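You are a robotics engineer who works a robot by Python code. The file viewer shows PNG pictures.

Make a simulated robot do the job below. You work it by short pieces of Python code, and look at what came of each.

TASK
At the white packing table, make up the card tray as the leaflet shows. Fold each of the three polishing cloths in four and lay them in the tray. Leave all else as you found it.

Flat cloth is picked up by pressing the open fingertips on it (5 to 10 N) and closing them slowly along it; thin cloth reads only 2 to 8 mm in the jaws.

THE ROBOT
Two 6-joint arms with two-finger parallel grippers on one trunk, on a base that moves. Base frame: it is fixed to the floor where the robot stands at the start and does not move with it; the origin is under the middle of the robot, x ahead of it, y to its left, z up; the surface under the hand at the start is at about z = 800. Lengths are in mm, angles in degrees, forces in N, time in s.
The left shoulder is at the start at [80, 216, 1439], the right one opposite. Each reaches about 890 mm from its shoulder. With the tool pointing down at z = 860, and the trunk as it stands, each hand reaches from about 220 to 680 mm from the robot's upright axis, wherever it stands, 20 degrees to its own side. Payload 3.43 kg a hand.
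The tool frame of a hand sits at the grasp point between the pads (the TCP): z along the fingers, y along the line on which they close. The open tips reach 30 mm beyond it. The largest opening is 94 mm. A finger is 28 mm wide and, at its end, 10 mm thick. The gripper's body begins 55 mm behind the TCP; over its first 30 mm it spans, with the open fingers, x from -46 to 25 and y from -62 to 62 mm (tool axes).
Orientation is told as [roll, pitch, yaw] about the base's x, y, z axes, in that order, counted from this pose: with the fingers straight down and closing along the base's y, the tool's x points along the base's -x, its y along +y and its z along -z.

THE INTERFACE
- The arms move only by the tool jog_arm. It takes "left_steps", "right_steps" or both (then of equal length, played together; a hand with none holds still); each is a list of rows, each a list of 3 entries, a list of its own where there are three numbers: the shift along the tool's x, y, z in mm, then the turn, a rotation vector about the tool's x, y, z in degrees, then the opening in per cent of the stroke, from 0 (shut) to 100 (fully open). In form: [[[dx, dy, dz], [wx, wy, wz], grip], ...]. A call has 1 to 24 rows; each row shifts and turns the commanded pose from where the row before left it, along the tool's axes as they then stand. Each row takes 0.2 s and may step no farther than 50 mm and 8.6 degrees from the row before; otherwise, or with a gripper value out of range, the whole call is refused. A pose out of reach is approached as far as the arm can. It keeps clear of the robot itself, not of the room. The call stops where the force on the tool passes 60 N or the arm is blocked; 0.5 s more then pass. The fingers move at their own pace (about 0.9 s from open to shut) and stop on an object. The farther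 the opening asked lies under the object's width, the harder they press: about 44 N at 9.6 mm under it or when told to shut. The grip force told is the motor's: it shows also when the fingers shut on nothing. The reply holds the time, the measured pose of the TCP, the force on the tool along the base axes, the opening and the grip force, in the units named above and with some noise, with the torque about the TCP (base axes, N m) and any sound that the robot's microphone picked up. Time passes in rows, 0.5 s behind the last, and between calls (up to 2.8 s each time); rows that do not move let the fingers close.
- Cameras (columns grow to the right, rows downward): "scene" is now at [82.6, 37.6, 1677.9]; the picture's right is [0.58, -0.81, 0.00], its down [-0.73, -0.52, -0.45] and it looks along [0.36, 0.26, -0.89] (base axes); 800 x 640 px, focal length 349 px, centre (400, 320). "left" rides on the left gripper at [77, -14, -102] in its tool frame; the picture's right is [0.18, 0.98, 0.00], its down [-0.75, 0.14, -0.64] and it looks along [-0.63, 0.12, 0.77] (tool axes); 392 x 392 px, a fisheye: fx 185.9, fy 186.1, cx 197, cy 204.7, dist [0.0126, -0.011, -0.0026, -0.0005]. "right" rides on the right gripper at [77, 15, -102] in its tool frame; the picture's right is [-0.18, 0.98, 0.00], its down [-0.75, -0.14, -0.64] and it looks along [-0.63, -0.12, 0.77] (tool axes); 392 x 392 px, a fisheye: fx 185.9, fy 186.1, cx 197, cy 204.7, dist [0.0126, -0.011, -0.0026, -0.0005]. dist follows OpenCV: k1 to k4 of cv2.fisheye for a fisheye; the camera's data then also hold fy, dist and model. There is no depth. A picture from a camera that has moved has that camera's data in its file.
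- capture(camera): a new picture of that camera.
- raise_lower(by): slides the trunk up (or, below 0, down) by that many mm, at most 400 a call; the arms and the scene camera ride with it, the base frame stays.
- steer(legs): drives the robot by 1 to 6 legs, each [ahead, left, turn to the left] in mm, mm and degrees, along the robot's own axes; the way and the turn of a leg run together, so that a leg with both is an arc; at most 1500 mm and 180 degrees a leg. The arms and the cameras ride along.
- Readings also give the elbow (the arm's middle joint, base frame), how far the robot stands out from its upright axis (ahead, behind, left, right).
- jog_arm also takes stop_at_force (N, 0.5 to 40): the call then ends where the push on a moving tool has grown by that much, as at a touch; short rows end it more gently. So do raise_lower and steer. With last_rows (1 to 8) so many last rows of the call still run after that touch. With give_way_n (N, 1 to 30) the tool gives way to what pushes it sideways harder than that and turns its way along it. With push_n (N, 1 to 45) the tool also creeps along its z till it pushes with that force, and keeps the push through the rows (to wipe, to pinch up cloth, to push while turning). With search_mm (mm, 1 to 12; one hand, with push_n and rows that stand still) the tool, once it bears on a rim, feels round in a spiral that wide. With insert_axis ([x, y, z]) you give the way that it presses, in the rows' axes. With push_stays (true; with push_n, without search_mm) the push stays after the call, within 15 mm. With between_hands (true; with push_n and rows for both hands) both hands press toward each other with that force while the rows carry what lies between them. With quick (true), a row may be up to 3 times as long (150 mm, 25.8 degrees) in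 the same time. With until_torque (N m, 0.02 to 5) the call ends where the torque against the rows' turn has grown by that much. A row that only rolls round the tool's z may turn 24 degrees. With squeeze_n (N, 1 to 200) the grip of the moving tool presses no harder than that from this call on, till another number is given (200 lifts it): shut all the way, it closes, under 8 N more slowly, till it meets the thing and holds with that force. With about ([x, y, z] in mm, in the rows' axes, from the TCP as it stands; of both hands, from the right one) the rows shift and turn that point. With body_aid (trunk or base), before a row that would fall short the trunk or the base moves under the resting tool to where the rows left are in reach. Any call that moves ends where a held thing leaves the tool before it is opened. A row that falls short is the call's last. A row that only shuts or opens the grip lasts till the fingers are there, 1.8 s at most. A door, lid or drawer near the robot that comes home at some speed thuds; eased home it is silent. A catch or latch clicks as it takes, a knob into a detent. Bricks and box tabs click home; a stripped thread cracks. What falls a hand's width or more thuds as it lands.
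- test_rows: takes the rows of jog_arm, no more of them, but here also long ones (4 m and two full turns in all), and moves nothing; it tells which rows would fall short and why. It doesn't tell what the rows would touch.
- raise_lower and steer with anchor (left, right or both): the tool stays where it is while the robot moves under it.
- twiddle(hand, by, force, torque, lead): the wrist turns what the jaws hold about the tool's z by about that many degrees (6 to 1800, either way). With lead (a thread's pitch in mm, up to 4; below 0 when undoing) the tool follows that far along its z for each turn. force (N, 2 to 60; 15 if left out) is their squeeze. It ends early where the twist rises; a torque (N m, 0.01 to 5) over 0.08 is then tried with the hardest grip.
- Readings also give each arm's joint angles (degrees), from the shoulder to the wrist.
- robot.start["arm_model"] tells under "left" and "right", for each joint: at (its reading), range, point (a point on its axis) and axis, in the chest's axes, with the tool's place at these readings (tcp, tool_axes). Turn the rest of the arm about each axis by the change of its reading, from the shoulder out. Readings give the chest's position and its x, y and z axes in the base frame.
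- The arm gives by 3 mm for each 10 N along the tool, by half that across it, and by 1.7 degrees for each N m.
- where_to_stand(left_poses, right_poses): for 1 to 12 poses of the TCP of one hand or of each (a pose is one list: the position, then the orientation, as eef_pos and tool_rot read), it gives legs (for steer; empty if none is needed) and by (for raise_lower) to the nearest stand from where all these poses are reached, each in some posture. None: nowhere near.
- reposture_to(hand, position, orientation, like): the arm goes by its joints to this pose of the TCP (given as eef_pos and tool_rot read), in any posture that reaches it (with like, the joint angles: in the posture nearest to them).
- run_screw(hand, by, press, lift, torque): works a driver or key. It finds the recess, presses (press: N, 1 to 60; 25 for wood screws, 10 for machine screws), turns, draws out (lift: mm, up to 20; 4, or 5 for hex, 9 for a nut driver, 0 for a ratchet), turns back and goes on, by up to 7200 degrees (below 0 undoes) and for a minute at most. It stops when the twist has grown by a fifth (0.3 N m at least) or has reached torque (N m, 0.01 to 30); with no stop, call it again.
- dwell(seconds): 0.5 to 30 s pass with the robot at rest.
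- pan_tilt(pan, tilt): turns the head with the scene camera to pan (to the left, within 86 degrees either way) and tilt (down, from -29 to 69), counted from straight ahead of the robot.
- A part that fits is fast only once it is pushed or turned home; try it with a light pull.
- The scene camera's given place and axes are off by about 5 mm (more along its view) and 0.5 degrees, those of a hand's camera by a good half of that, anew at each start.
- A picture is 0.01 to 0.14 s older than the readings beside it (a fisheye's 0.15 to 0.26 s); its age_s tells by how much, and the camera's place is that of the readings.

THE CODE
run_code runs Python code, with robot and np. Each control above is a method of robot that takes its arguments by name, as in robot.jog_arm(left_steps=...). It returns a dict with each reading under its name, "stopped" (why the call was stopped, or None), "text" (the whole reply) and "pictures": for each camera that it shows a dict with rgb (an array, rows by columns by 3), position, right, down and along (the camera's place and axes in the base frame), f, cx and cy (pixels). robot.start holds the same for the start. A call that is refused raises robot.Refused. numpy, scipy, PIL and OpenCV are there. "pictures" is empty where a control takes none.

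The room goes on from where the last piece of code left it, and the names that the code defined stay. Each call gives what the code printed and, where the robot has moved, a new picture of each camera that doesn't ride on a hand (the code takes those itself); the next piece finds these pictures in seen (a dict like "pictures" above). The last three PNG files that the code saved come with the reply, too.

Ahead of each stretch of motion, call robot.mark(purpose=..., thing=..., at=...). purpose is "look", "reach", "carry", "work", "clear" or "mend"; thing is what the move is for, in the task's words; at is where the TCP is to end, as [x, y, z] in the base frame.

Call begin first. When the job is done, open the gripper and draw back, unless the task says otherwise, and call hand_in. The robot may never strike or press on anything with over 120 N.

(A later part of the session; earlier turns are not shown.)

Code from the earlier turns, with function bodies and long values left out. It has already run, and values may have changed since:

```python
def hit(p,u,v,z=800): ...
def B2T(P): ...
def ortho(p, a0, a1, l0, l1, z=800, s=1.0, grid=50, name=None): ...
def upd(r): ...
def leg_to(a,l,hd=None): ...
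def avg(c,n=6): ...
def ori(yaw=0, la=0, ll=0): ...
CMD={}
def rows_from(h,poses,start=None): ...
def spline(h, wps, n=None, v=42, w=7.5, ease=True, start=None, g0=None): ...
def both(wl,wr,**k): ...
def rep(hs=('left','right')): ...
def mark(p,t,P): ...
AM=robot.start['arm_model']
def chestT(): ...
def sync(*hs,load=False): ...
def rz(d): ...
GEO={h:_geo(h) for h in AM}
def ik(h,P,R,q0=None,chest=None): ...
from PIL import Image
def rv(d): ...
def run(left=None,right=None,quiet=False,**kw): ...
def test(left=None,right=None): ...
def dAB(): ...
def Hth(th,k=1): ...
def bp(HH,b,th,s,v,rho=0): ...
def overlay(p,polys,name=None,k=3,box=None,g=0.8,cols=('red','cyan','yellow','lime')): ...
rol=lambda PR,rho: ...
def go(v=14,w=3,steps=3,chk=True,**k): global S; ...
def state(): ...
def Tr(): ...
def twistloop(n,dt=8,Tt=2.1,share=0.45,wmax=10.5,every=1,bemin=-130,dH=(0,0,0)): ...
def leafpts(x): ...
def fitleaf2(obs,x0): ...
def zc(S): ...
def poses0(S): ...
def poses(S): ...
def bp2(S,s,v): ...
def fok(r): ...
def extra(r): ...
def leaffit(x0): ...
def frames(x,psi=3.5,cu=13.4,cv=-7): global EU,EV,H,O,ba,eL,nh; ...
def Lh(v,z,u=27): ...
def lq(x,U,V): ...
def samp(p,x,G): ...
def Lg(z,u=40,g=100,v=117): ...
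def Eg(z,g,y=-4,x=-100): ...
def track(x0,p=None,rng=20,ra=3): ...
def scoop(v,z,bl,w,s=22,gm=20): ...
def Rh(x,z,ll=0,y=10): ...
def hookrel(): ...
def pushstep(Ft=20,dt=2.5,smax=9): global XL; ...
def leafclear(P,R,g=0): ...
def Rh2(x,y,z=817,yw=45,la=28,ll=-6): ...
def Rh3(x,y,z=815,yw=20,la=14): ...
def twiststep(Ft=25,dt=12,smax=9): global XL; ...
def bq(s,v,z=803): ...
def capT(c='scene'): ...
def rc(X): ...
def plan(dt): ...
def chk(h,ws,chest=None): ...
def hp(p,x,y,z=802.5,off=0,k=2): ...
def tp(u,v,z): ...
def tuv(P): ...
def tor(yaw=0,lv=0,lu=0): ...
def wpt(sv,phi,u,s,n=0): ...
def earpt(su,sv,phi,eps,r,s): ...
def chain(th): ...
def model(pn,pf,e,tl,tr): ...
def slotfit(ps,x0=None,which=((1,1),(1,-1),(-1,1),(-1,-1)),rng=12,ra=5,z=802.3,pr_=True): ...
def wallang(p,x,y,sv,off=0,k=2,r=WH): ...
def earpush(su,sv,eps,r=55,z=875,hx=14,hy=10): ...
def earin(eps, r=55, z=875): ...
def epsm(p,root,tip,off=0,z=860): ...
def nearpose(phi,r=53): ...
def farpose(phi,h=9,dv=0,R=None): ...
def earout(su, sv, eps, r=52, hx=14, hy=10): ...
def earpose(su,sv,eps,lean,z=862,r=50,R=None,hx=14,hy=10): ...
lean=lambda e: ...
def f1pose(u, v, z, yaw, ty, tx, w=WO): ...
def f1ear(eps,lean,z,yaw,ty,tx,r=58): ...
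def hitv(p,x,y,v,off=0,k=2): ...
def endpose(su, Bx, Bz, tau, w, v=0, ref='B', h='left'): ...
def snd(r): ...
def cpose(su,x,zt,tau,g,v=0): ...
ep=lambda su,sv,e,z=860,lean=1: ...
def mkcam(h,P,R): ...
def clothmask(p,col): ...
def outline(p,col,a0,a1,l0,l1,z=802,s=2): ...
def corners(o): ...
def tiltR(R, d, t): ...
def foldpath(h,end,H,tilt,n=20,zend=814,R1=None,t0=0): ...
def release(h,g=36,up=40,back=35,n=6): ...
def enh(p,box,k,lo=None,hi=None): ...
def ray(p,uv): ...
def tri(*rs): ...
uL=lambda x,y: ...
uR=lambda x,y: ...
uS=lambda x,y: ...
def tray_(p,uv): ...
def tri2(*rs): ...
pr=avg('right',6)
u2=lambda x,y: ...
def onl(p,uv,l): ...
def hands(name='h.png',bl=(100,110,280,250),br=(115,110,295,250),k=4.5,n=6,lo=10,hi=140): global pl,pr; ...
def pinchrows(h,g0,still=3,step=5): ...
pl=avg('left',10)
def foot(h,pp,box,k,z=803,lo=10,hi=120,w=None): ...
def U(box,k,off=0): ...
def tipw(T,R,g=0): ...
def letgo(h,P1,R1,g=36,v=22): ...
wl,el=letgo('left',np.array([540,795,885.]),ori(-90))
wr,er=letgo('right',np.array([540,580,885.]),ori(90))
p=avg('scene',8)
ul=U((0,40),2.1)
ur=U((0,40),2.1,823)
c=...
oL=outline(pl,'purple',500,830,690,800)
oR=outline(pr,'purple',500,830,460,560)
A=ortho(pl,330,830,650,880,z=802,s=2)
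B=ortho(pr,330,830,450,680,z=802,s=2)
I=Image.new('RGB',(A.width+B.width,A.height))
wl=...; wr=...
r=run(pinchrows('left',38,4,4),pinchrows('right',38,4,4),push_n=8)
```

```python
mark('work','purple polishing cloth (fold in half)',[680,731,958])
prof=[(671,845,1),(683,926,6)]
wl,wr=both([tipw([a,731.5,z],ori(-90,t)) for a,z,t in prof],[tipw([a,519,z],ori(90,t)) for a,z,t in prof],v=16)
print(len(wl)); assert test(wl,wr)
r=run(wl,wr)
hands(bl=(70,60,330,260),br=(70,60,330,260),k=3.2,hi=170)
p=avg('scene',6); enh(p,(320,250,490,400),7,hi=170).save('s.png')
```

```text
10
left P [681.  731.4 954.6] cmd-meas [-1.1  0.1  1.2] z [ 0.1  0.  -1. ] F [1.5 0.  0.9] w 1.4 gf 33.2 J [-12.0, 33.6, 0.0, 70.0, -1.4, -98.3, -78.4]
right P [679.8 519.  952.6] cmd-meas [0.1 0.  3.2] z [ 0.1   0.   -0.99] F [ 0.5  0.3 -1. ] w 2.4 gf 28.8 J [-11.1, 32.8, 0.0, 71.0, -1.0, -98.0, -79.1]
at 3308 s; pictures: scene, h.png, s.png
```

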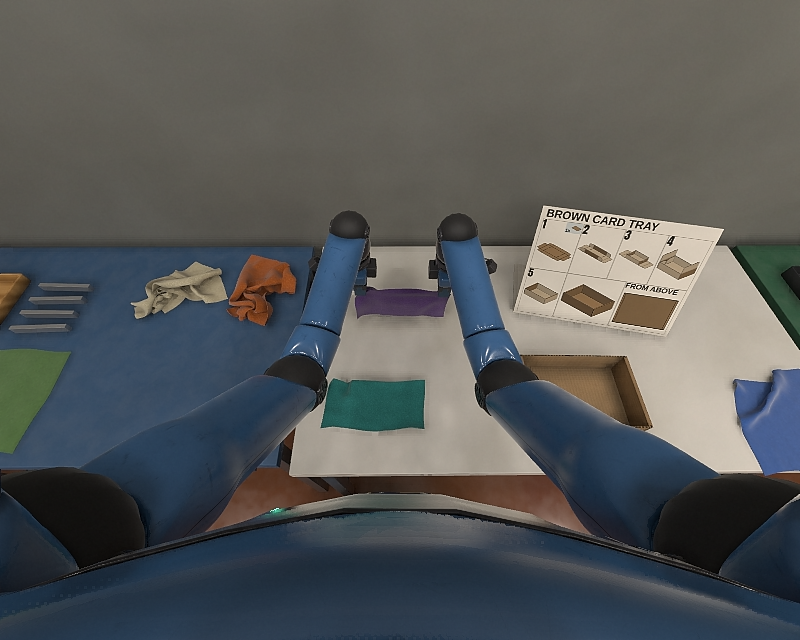

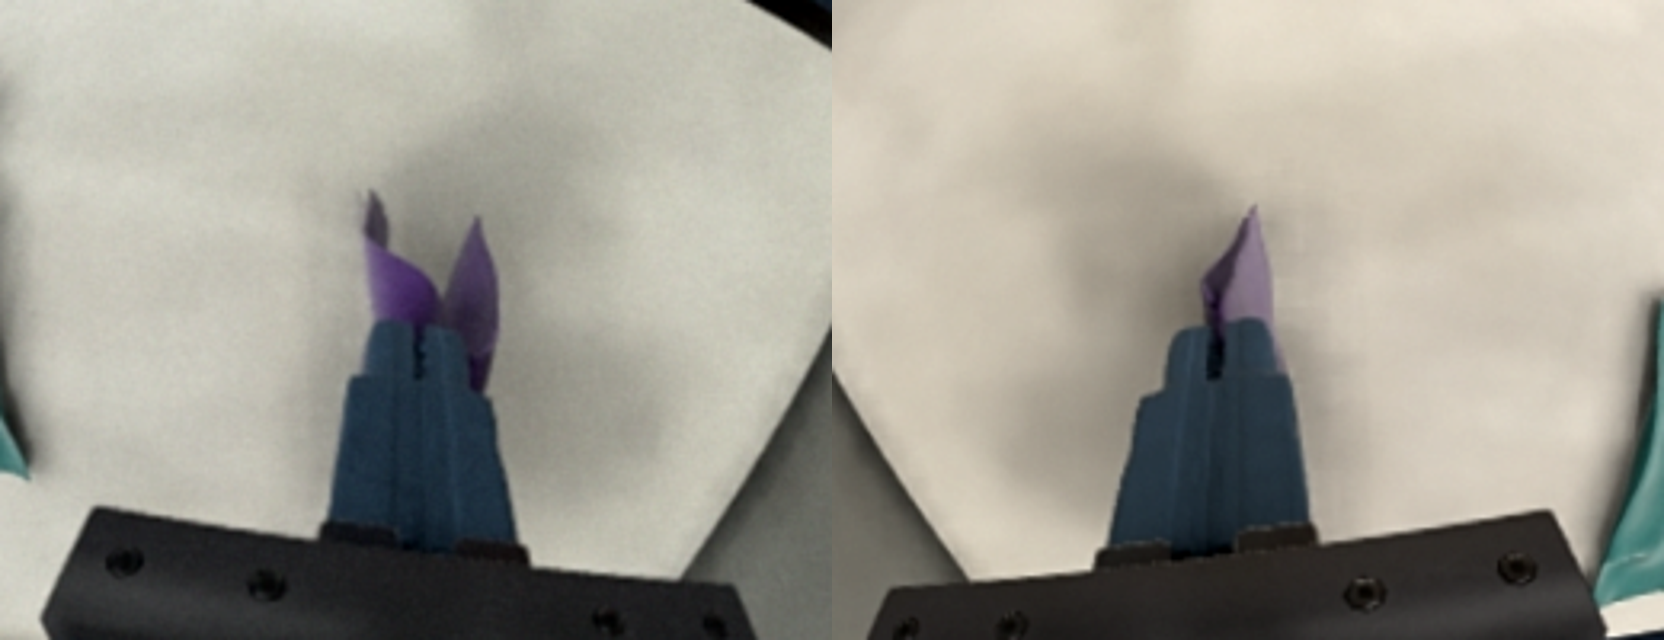

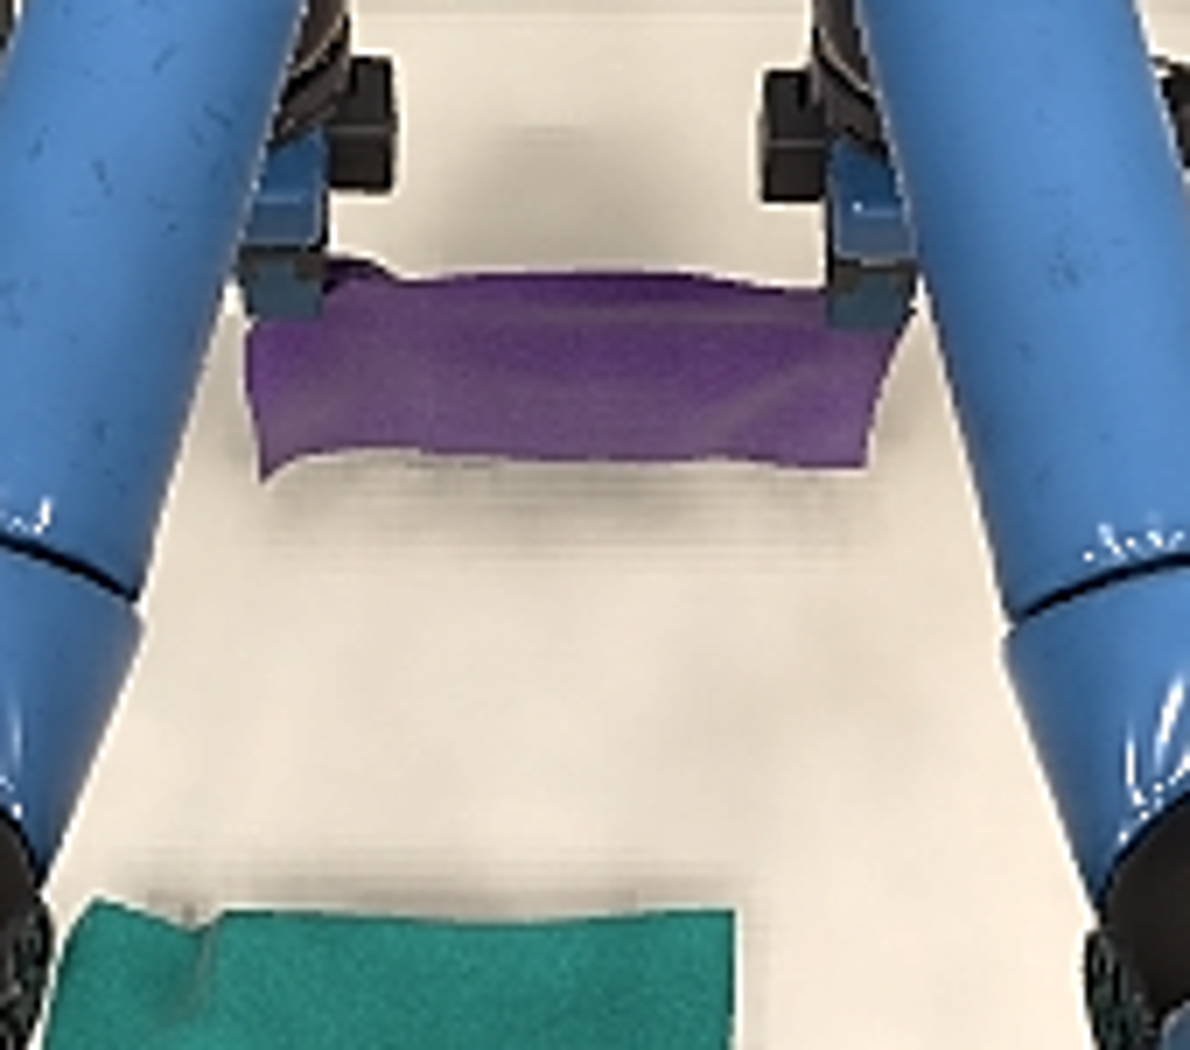

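```python
mark('work','purple polishing cloth (lay the half fold down)',[518,731,837])
prof=[(672,911,7),(640,894,10),(598,867,14),(555,831,18),(527,809,20)]
wl,wr=both([tipw([a,731.5,z],ori(-90,t)) for a,z,t in prof],[tipw([a,519,z+1],ori(90,t)) for a,z,t in prof],v=16)
print(len(wl)); assert test(wl,wr)
r=run(wl,wr)
hands(bl=(60,80,340,280),br=(55,80,335,280),k=3,hi=170)
p=avg('scene',6); enh(p,(310,280,480,420),7,hi=170).save('s.png')
```

```text
14
left P [516.4 731.5 837.5] cmd-meas [ 0.4  0.  -0.3] z [ 0.33  0.   -0.94] F [1.  0.2 2. ] w 1.4 gf 33.2 J [-19.5, -2.1, 0.0, 97.5, -6.8, -77.1, -70.1]
right P [516.5 518.7 835. ] cmd-meas [0.2 0.3 3.2] z [ 0.34  0.   -0.94] F [ 0.6  0.2 -0.7] w 2.4 gf 28.6 J [-17.9, -2.6, 0.0, 97.5, -5.9, -76.1, -71.9]
at 3311 s; pictures: scene, h.png, s.png
```

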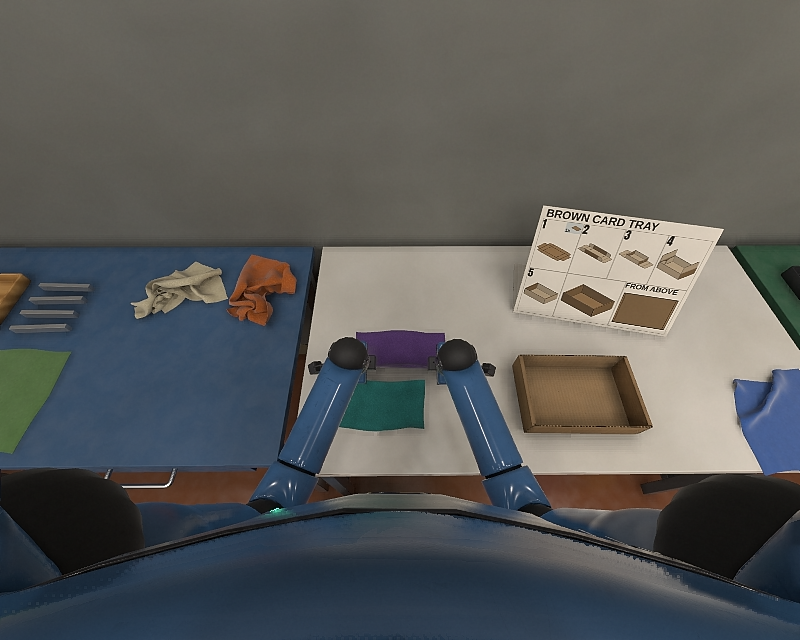

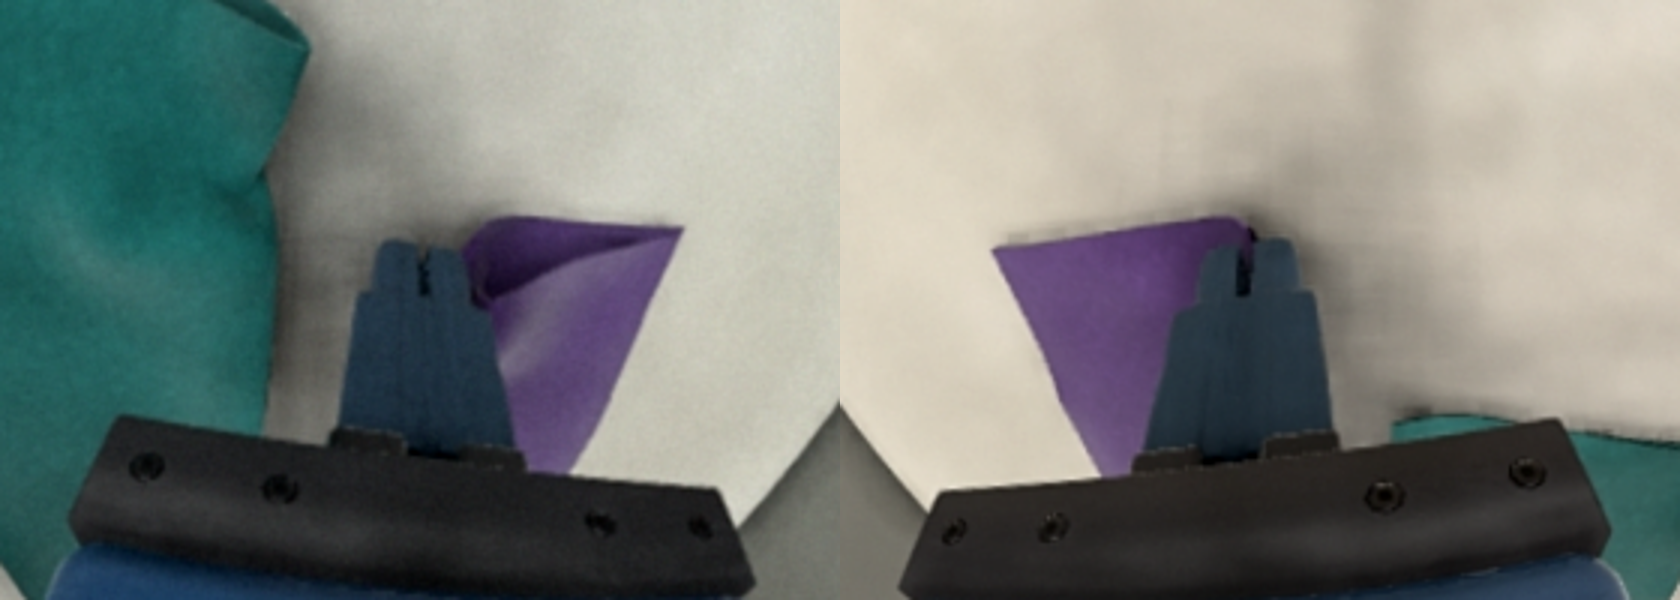

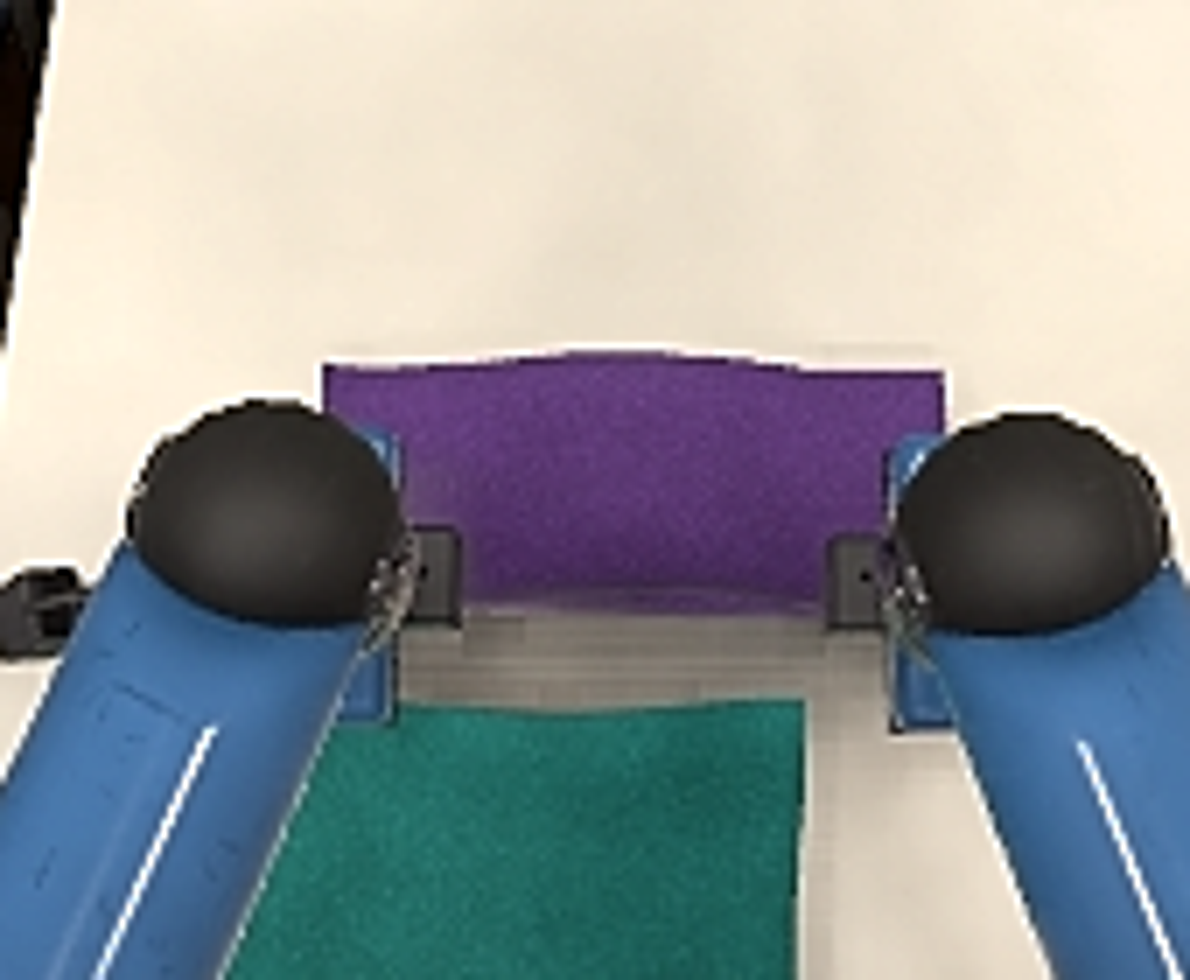

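```python
print(AM['left']['range'],GEO['left'])
def pairpose(an,af,l,z,tn,tf,near,roll=0,yaw=0):
    # tip centres of the near and far hand; each leans outward, roll leans the tips toward +l
    far='right' if near=='left' else 'left'; Rx=rv(np.array([roll,0,0.]))
    return {near:tipw([an,l,z],rz(yaw)@Rx@ori(0,tn),38),far:tipw([af,l,z],rz(yaw)@Rx@ori(180,-tf),38)}
for near in('left','right'):
  for tn,tf in((12,12),(20,5),(25,0),(20,12)):
    for (an,af) in((388,470),(535,617)):
        l=694 if an<400 else 626
        w=pairpose(an,af,l,806,tn,tf,near)
        print(near,tn,tf,an,[np.r_[ik(h,*w[h][:2])[0][[0,1,3,4,5,6]],ik(h,*w[h][:2])[1]].round().astype(int).tolist() for h in('left','right')])
```

```text
[[-107.0, 107.0], [-66.0, 124.0], [0.0, 0.0], [2.0, 147.0], [-164.0, 164.0], [-115.0, 115.0], [-172.0, 172.0]] {'S': array([7.980e+01, 2.155e+02, 2.000e-01]), 'l1': np.float64(364.32201403535163), 'l2': np.float64(319.78455233293386), 'o1': np.float64(5.830913579001176), 'o2': np.float64(-6.626909659290902), 'lt': np.float64(205.00024390229393), 'sg': 1}
left 12 12 388 [[-35, -15, 110, -7, -86, 35, 0], [-35, 22, 67, 7, -99, -144, 0]]
left 12 12 535 [[-31, 11, 83, -6, -83, 31, 0], [-21, 52, 12, 4, -76, -160, 10]]
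left 20 5 388 [[-39, -19, 112, -13, -78, 40, 0], [-37, 17, 75, 3, -96, -142, 0]]
left 20 5 535 [[-33, 6, 87, -11, -77, 35, 0], [-22, 38, 41, 2, -83, -158, 0]]
left 25 0 388 [[-42, -21, 112, -17, -73, 45, 0], [-39, 14, 79, 0, -93, -141, 0]]
left 25 0 535 [[-35, 4, 88, -15, -72, 37, 0], [-23, 33, 50, 0, -83, -157, 0]]
left 20 12 388 [[-39, -19, 112, -13, -78, 40, 0], [-35, 22, 67, 7, -99, -144, 0]]
left 20 12 535 [[-33, 6, 87, -11, -77, 35, 0], [-21, 52, 12, 4, -76, -160, 10]]
right 12 12 388 [[-21, 11, 83, 4, -105, -158, 0], [-52, -1, 97, -9, -89, 52, 0]]
right 12 12 535 [[-22, 52, 12, 5, -76, -160, 11], [-30, 10, 84, -6, -83, 30, 0]]
right 20 5 388 [[-22, 6, 89, 2, -100, -157, 0], [-57, -3, 98, -17, -84, 57, 0]]
right 20 5 535 [[-23, 39, 40, 2, -83, -157, 0], [-33, 6, 88, -11, -77, 34, 0]]
right 25 0 388 [[-24, 3, 93, 0, -96, -156, 0], [-60, -5, 98, -22, -81, 61, 0]]
right 25 0 535 [[-24, 33, 49, 0, -83, -156, 0], [-34, 3, 89, -14, -72, 36, 0]]
right 20 12 388 [[-21, 11, 83, 4, -105, -158, 0], [-57, -3, 98, -17, -84, 57, 0]]
right 20 12 535 [[-22, 52, 12, 5, -76, -160, 11], [-33, 6, 88, -11, -77, 34, 0]]
at 3311 s; pictures: none, as the robot has not moved
```

```python
mark('clear','purple polishing cloth',[470,790,905])
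wl,el=letgo('left',np.array([455,795,905.]),ori(-55,20),g=40); wr,er=letgo('right',np.array([495,500,910.]),ori(125,8),g=40)
wl+=spline('left',[el],n=7,start=wl[-1][:2],g0=40); wr+=spline('right',[er],n=7,start=wr[-1][:2],g0=40)
assert test(wl,wr); run(wl,wr)
p=avg('scene',8); ortho(p,300,750,450,900,z=804,s=2.4,name='o.png')
hands(bl=(0,20,392,300),br=(0,20,392,300),k=2.1,hi=190)
```

```text
left P [455.4 795.4 905. ] cmd-meas [-0.4 -0.4  0. ] z [ 0.34  0.   -0.94] F [1.2 1.7 1.8] w 37.4 gf 0.1 J [-10.9, -13.4, 0.0, 120.4, -3.9, -87.7, -44.8]
right P [495.3 499.6 907.4] cmd-meas [-0.3  0.4  2.6] z [ 0.14  0.   -0.99] F [-0.  -2.1 -1.4] w 37.4 gf 0.1 J [-13.9, 0.8, 0.0, 108.7, -1.7, -101.8, -111.8]
at 3315 s; pictures: scene, o.png, h.png
```

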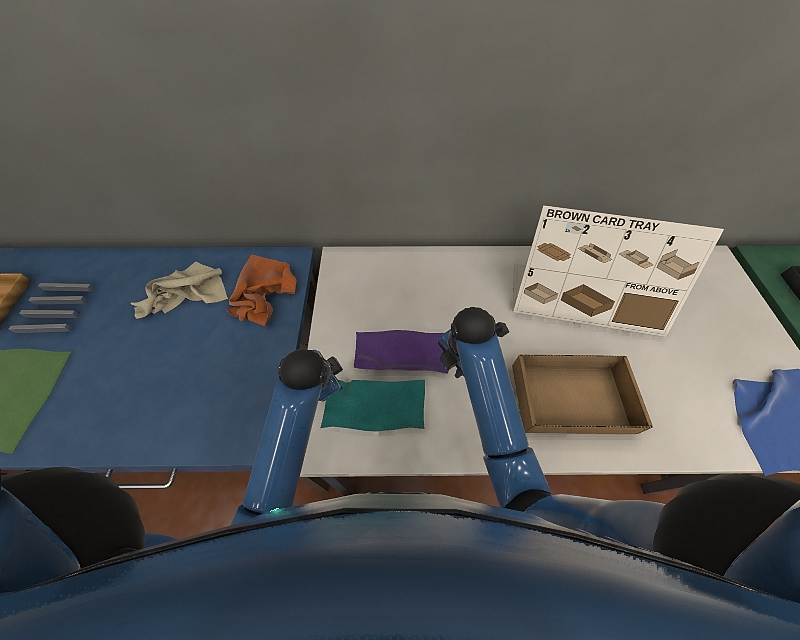

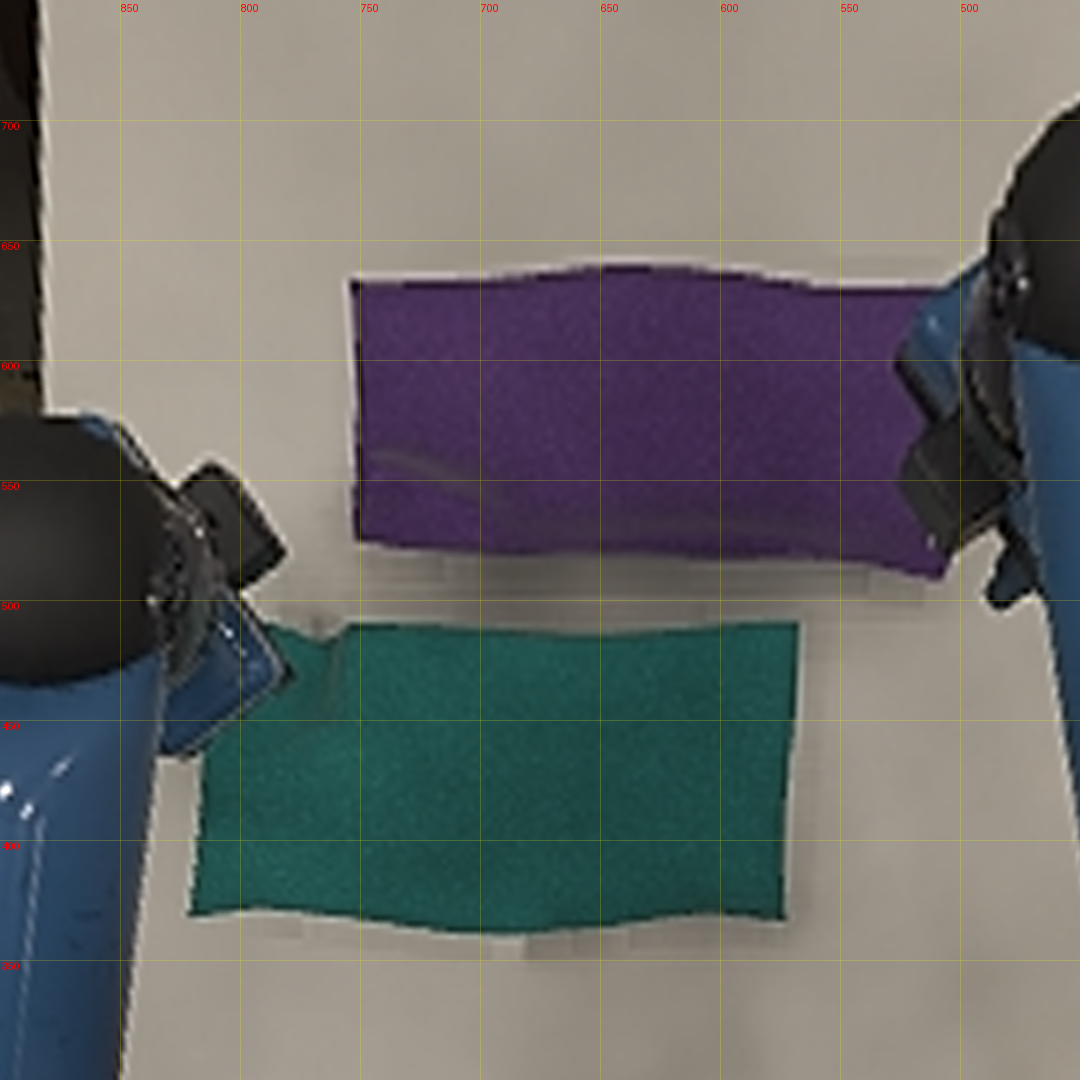

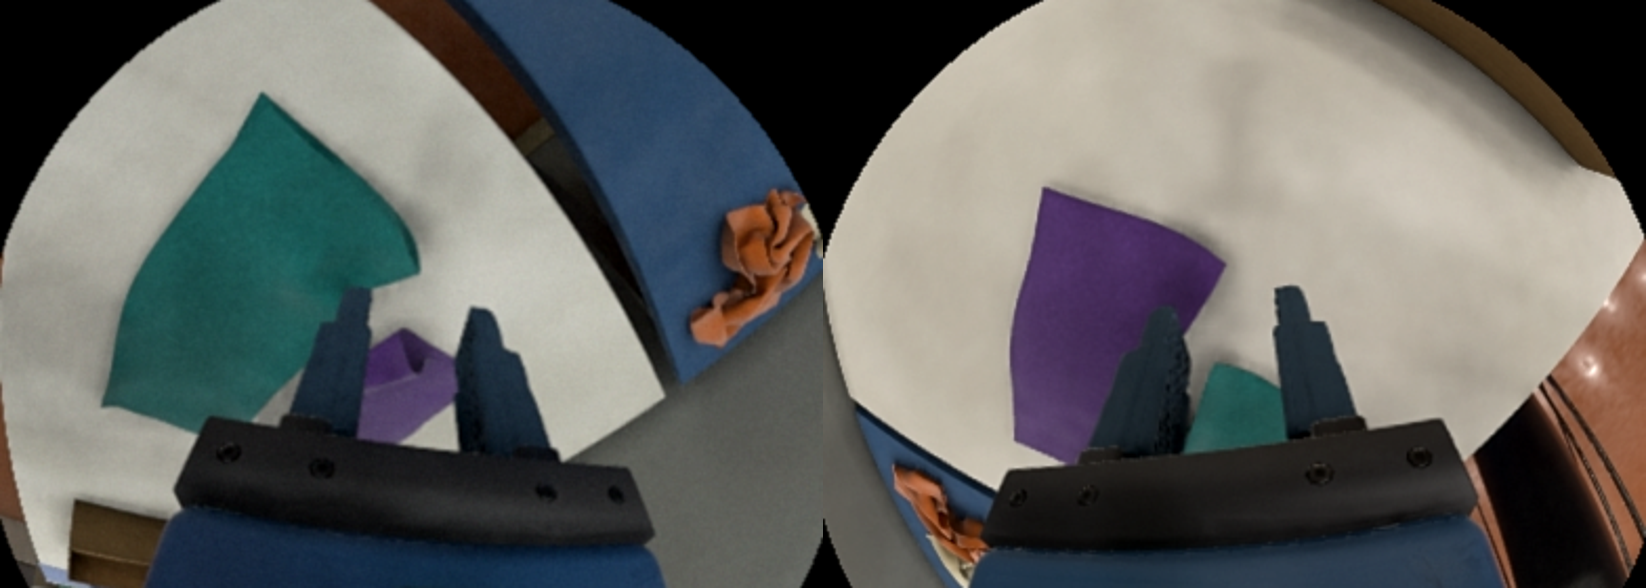

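```python
pl=avg('left',12)
A=enh(pl,(150,120,250,240),8,10,170); B=enh(p,(345,320,400,385),14,10,150)
I=Image.new('RGB',(A.width+B.width,A.height)); I.paste(A,(0,0)); I.paste(B,(A.width,0)); I.save('h.png')
def longtest(w,via=None):
    a={}
    for h in w: a[h+'_steps']=rows_from(h,([via[h]] if via else [])+[w[h]])
    return extra(robot.test_rows(**a))
for tn,tf in((8,8),(12,12),(15,15),(20,5),(20,12),(25,12)):
    w=pairpose(388,466,694,803,tn,tf,'left'); via={h:(w[h][0]+[0,40 if h=='left' else -40,40],w[h][1],38) for h in w}
    print(tn,tf,longtest(w,via))
```

```text
8 8 ['every row is in reach']
12 12 ['every row is in reach']
15 15 ['every row is in reach']
20 5 ['every row is in reach']
20 12 ['every row is in reach']
25 12 ['every row is in reach']
at 3315 s; pictures: scene, h.png
```

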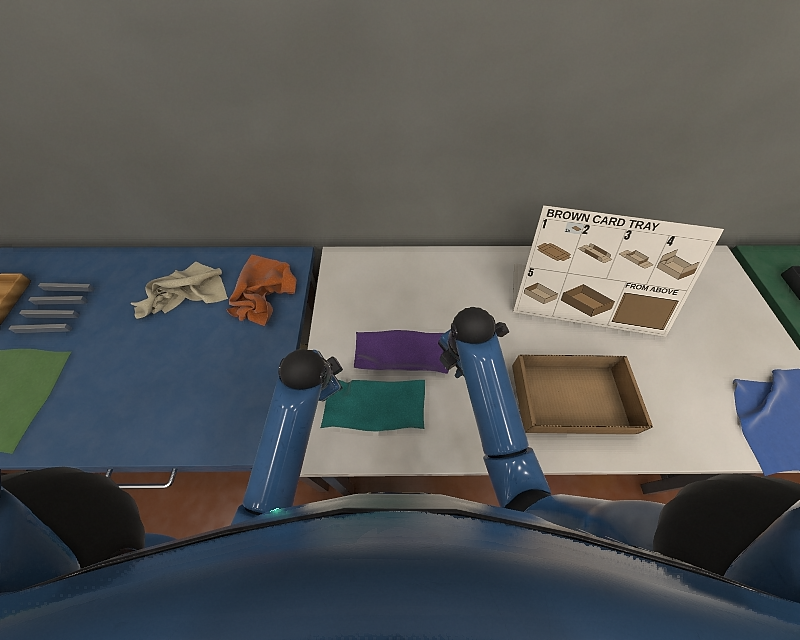

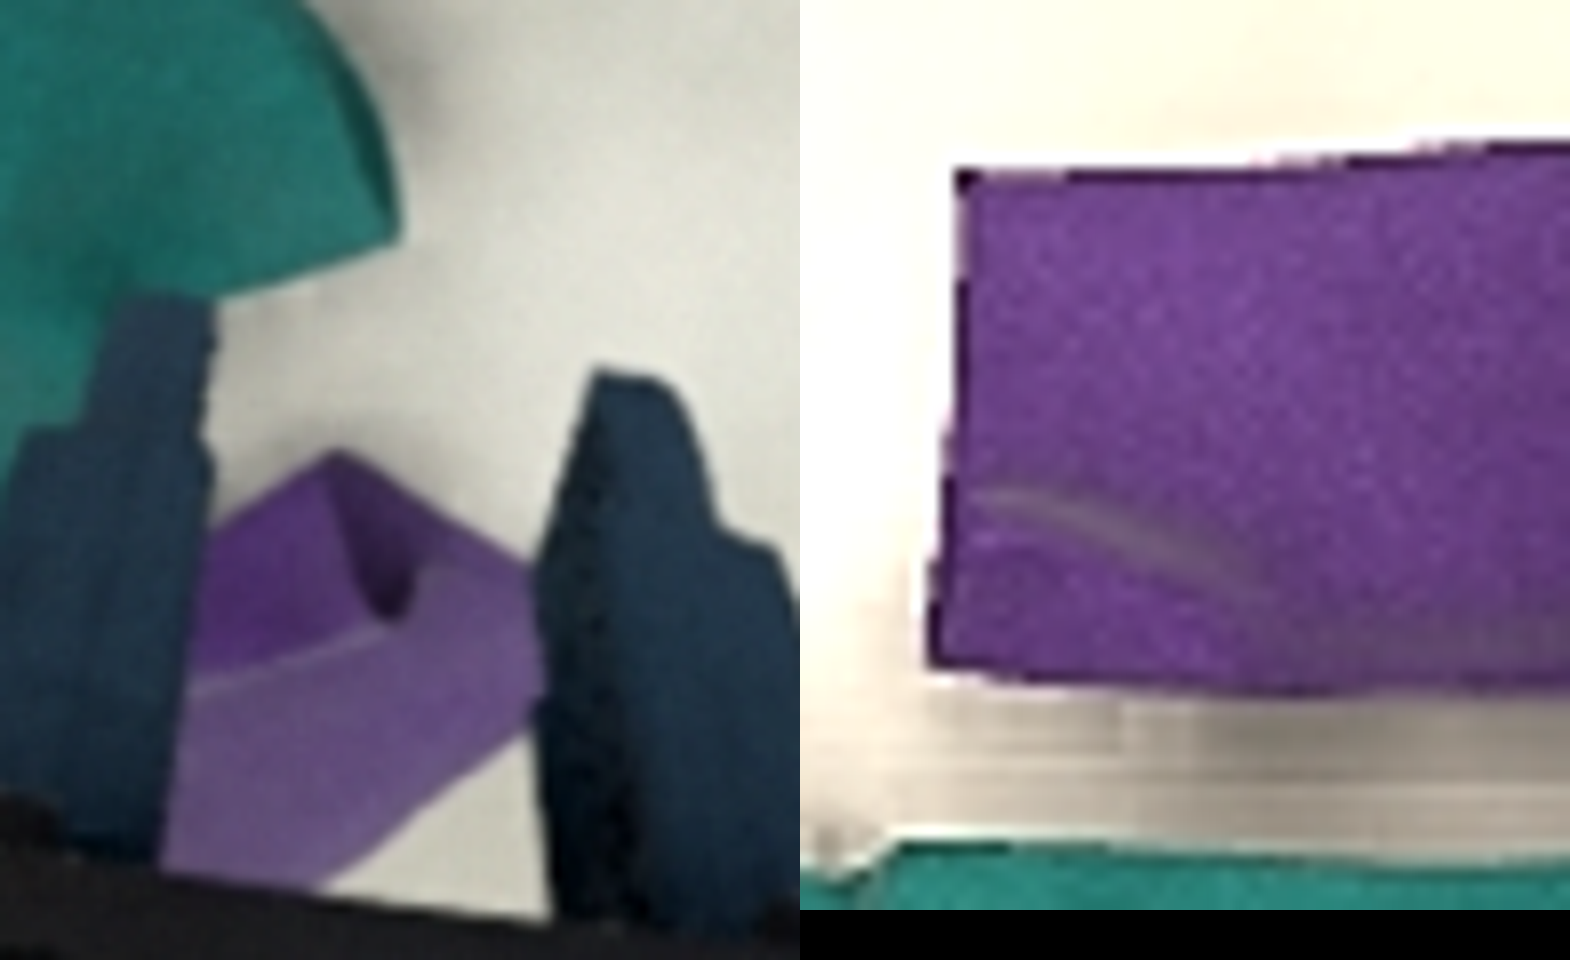

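```python
for an,af,tn,tf in((388,466,0,0),(388,466,4,4),(388,430,0,0),(388,430,8,8),(388,430,12,12),(388,430,15,15)):
    w=pairpose(an,af,694,803,tn,tf,'left'); via={h:(w[h][0]+[0,40 if h=='left' else -40,40],w[h][1],38) for h in w}
    print(an,af,tn,tf,[e[:230] for e in longtest(w,via)])
```

```text
388 466 0 0 ['left hand would fall short: row 2 (row 2: the arm would meet the other arm; short by 22.0 mm and 0.0 degrees; another posture of the arm reaches the last pose; with body_aid the robot looks for a place from which the rows are in r', 'right hand would fall short: row 2 (row 2: the arm would meet the other arm; short by 20.0 mm and 0.0 degrees; another posture of the arm reaches the last pose; with body_aid the robot looks for a place from which the rows are in ']
388 466 4 4 ['left hand would fall short: row 2 (row 2: the arm would meet the other arm; short by 14.0 mm and 0.0 degrees; another posture of the arm reaches the last pose; with body_aid the robot looks for a place from which the rows are in r', 'right hand would fall short: row 2 (row 2: the arm would meet the other arm; short by 9.0 mm and 0.0 degrees; another posture of the arm reaches the last pose; with body_aid the robot looks for a place from which the rows are in r']
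388 430 0 0 ['left hand would fall short: row 2 (row 2: the arm would meet the other arm; short by 51.0 mm and 0.0 degrees; another posture of the arm reaches the last pose; with body_aid the robot looks for a place from which the rows are in r', 'right hand would fall short: row 2 (row 2: the arm would meet the other arm; short by 47.0 mm and 0.0 degrees; another posture of the arm reaches the last pose; with body_aid the robot looks for a place from which the rows are in ']
388 430 8 8 ['left hand would fall short: row 2 (row 2: the arm would meet the other arm; short by 16.0 mm and 0.0 degrees; another posture of the arm reaches the last pose; with body_aid the robot looks for a place from which the rows are in r', 'right hand would fall short: row 2 (row 2: the arm would meet the other arm; short by 9.0 mm and 0.0 degrees; another posture of the arm reaches the last pose; with body_aid the robot looks for a place from which the rows are in r']
388 430 12 12 ['every row is in reach']
388 430 15 15 ['every row is in reach']
at 3315 s; pictures: scene
```

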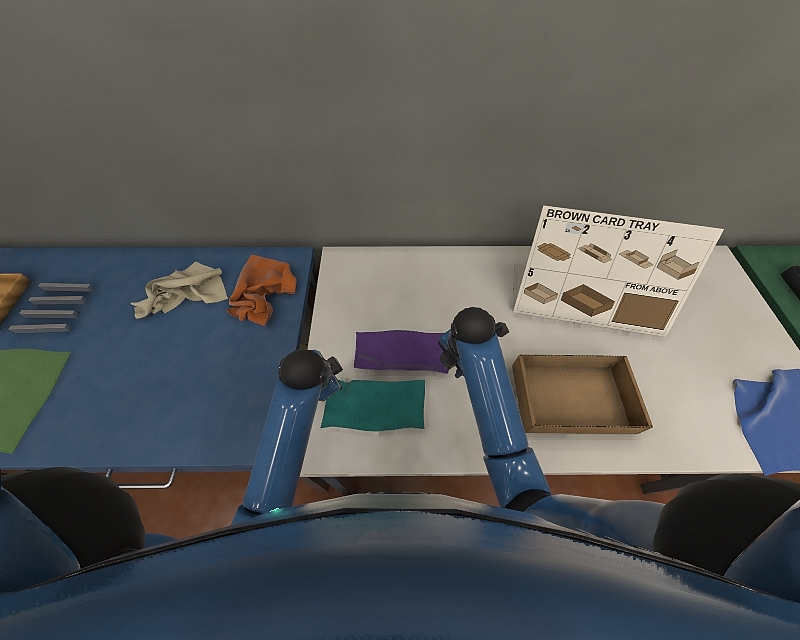

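```python
for tn,tf in((14,8),(18,4),(20,2)):
  for (an,af,l,z) in((388,466,694,803),(410,488,680,990),(410,488,560,990),(410,488,460,990),(410,488,460,808),(410,488,380,808)):
    w=pairpose(an,af,l,z,tn,tf,'left'); via={h:(w[h][0]+[0,40 if h=='left' else -40,20],w[h][1],38) for h in w}
    print(tn,tf,l,z,[np.r_[ik(h,*w[h][:2])[0][[0,5,6]],ik(h,*w[h][:2])[1]].round().astype(int).tolist() for h in('left','right')],[e[:110] for e in longtest(w,via)])
```

```text
14 8 694 803 [[-36, -83, 36, 0], [-37, -97, -143, 0]] ['every row is in reach']
14 8 680 990 [[-36, -119, 30, 4], [-34, -128, -143, 13]] ['left hand would fall short: row 1, 2 (row 1: joint 5 at its end (1 is at the shoulder); short by 36.0 mm and 1', 'right hand would fall short: row 1, 2 (row 1: joint 5 at its end (1 is at the shoulder); short by 116.0 mm and']
14 8 560 990 [[-51, -119, 44, 4], [-20, -133, -157, 18]] ['left hand would fall short: row 1, 2 (row 1: joint 5 at its end (1 is at the shoulder); short by 63.0 mm and 1', 'right hand would fall short: row 1, 2 (row 1: joint 5 at its end (1 is at the shoulder); short by 83.0 mm and ']
14 8 460 990 [[-59, -115, 53, 0], [-7, -135, -173, 21]] ['left hand would fall short: row 1, 2 (row 1: joint 5 at its end (1 is at the shoulder); short by 83.0 mm and 1', 'right hand would fall short: row 1, 2 (row 1: joint 5 at its end (1 is at the shoulder); short by 97.0 mm and ']
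14 8 460 808 [[-59, -85, 60, 0], [-7, -104, -173, 1]] ['left hand would fall short: row 2 (row 2: the arm would meet the other arm; short by 36.0 mm and 0.0 degrees; ', 'right hand would fall short: row 1, 2 (row 1: joint 6 at its end (1 is at the shoulder); short by 10.0 mm and ']
14 8 380 808 [[-64, -79, 66, 0], [5, -104, 175, 3]] ["left hand would fall short: row 1, 2 (row 1: the arm would meet the robot's body; short by 64.0 mm and 9.0 deg", 'right hand would fall short: row 1, 2 (row 1: joint 6 at its end (1 is at the shoulder); short by 41.0 mm and ']
18 4 694 803 [[-38, -79, 39, 0], [-38, -95, -142, 0]] ['every row is in reach']
18 4 680 990 [[-38, -115, 31, 0], [-35, -126, -143, 11]] ['left hand would fall short: row 1 (row 1: joint 5 at its end (1 is at the shoulder); short by 17.0 mm and 5.0 ', 'right hand would fall short: row 1, 2 (row 1: joint 5 at its end (1 is at the shoulder); short by 109.0 mm and']
18 4 560 990 [[-53, -116, 45, 1], [-21, -131, -158, 16]] ['left hand would fall short: row 1, 2 (row 1: joint 5 at its end (1 is at the shoulder); short by 40.0 mm and 9', 'right hand would fall short: row 1, 2 (row 1: joint 5 at its end (1 is at the shoulder); short by 79.0 mm and ']
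18 4 460 990 [[-61, -113, 53, 0], [-7, -133, -173, 18]] ['left hand would fall short: row 1, 2 (row 1: joint 5 at its end (1 is at the shoulder); short by 47.0 mm and 8', 'right hand would fall short: row 1, 2 (row 1: joint 5 at its end (1 is at the shoulder); short by 92.0 mm and ']
18 4 460 808 [[-61, -83, 62, 0], [-7, -101, -173, 1]] ["left hand would fall short: row 1, 2 (row 1: the arm would meet the robot's body; short by 12.0 mm and 2.0 deg", 'right hand would fall short: row 1, 2 (row 1: joint 6 at its end (1 is at the shoulder); short by 10.0 mm and ']
18 4 380 808 [[-65, -78, 68, 0], [5, -101, 175, 3]] ["left hand would fall short: row 1, 2 (row 1: the arm would meet the robot's body; short by 81.0 mm and 12.0 de", 'right hand would fall short: row 1, 2 (row 1: joint 6 at its end (1 is at the shoulder); short by 41.0 mm and ']
20 2 694 803 [[-39, -77, 41, 0], [-39, -94, -141, 0]] ['every row is in reach']
20 2 680 990 [[-39, -113, 32, 0], [-36, -125, -144, 10]] ['left hand would fall short: row 1 (row 1: joint 5 at its end (1 is at the shoulder); short by 6.0 mm and 2.0 d', 'right hand would fall short: row 1, 2 (row 1: joint 5 at its end (1 is at the shoulder); short by 105.0 mm and']
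20 2 560 990 [[-54, -115, 45, 0], [-21, -130, -158, 15]] ['left hand would fall short: row 1, 2 (row 1: joint 5 at its end (1 is at the shoulder); short by 25.0 mm and 5', 'right hand would fall short: row 1, 2 (row 1: joint 5 at its end (1 is at the shoulder); short by 76.0 mm and ']
20 2 460 990 [[-62, -112, 53, 0], [-7, -131, -173, 17]] ['left hand would fall short: row 1, 2 (row 1: the arm would meet the other arm; short by 45.0 mm and 8.0 degree', 'right hand would fall short: row 1, 2 (row 1: joint 5 at its end (1 is at the shoulder); short by 89.0 mm and ']
20 2 460 808 [[-62, -82, 63, 0], [-7, -99, -173, 1]] ["left hand would fall short: row 1, 2 (row 1: the arm would meet the robot's body; short by 22.0 mm and 4.0 deg", 'right hand would fall short: row 1 (row 1: joint 6 at its end (1 is at the shoulder); short by 10.0 mm and 6.0']
20 2 380 808 [[-66, -77, 69, 0], [5, -99, 175, 3]] ["left hand would fall short: row 1, 2 (row 1: the arm would meet the robot's body; short by 88.0 mm and 13.0 de", 'right hand would fall short: row 1, 2 (row 1: joint 6 at its end (1 is at the shoulder); short by 41.0 mm and ']
at 3315 s; pictures: scene
```

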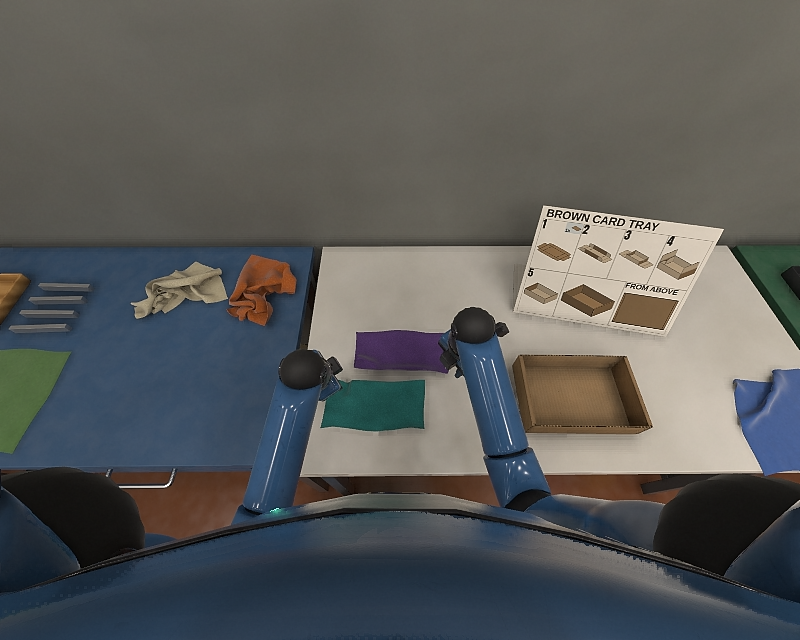

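```python
mark('reach','teal polishing cloth',[378,696,835])
RN=ori(0,12); RF=ori(180,-8)
wl,wr=both([tipw([390,740,860],ori(-15,14),40),tipw([384,696,833],RN,40)],[tipw([475,630,865],ori(165,-4),40),tipw([462,691,833],RF,40)],v=26)
print(len(wl)); assert test(wl,wr); run(wl,wr)
pl=avg('left',8); pr=avg('right',8)
A=ortho(pl,330,520,540,850,z=803.5,s=2.6,grid=25); B=ortho(pr,330,520,540,850,z=803.5,s=2.6,grid=25)
I=Image.new('RGB',(A.width+B.width,A.height)); I.paste(A,(0,0)); I.paste(B,(A.width,0)); I=Image.fromarray((np.clip(np.array(I)/170.,0,1)*255).astype(np.uint8)); I.save('o.png')
hands(bl=(20,70,372,280),br=(20,70,372,280),k=2.4,hi=170)
```

```text
10
left P [377.4 696.5 862.9] cmd-meas [ 0.4 -0.5 -0.6] z [ 0.2   0.   -0.98] F [1.4 2.6 1.8] w 37.4 gf 0.0 J [-35.2, -15.3, 0.0, 115.8, -7.0, -91.0, 34.4]
right P [465.3 691.  859.6] cmd-meas [0.9 0.  3.1] z [-0.14 -0.   -0.99] F [-0.  -0.9 -0.8] w 37.4 gf 0.0 J [-36.9, 17.2, 0.0, 78.8, 4.9, -102.4, -142.5]
at 3318 s; pictures: scene, o.png, h.png
```

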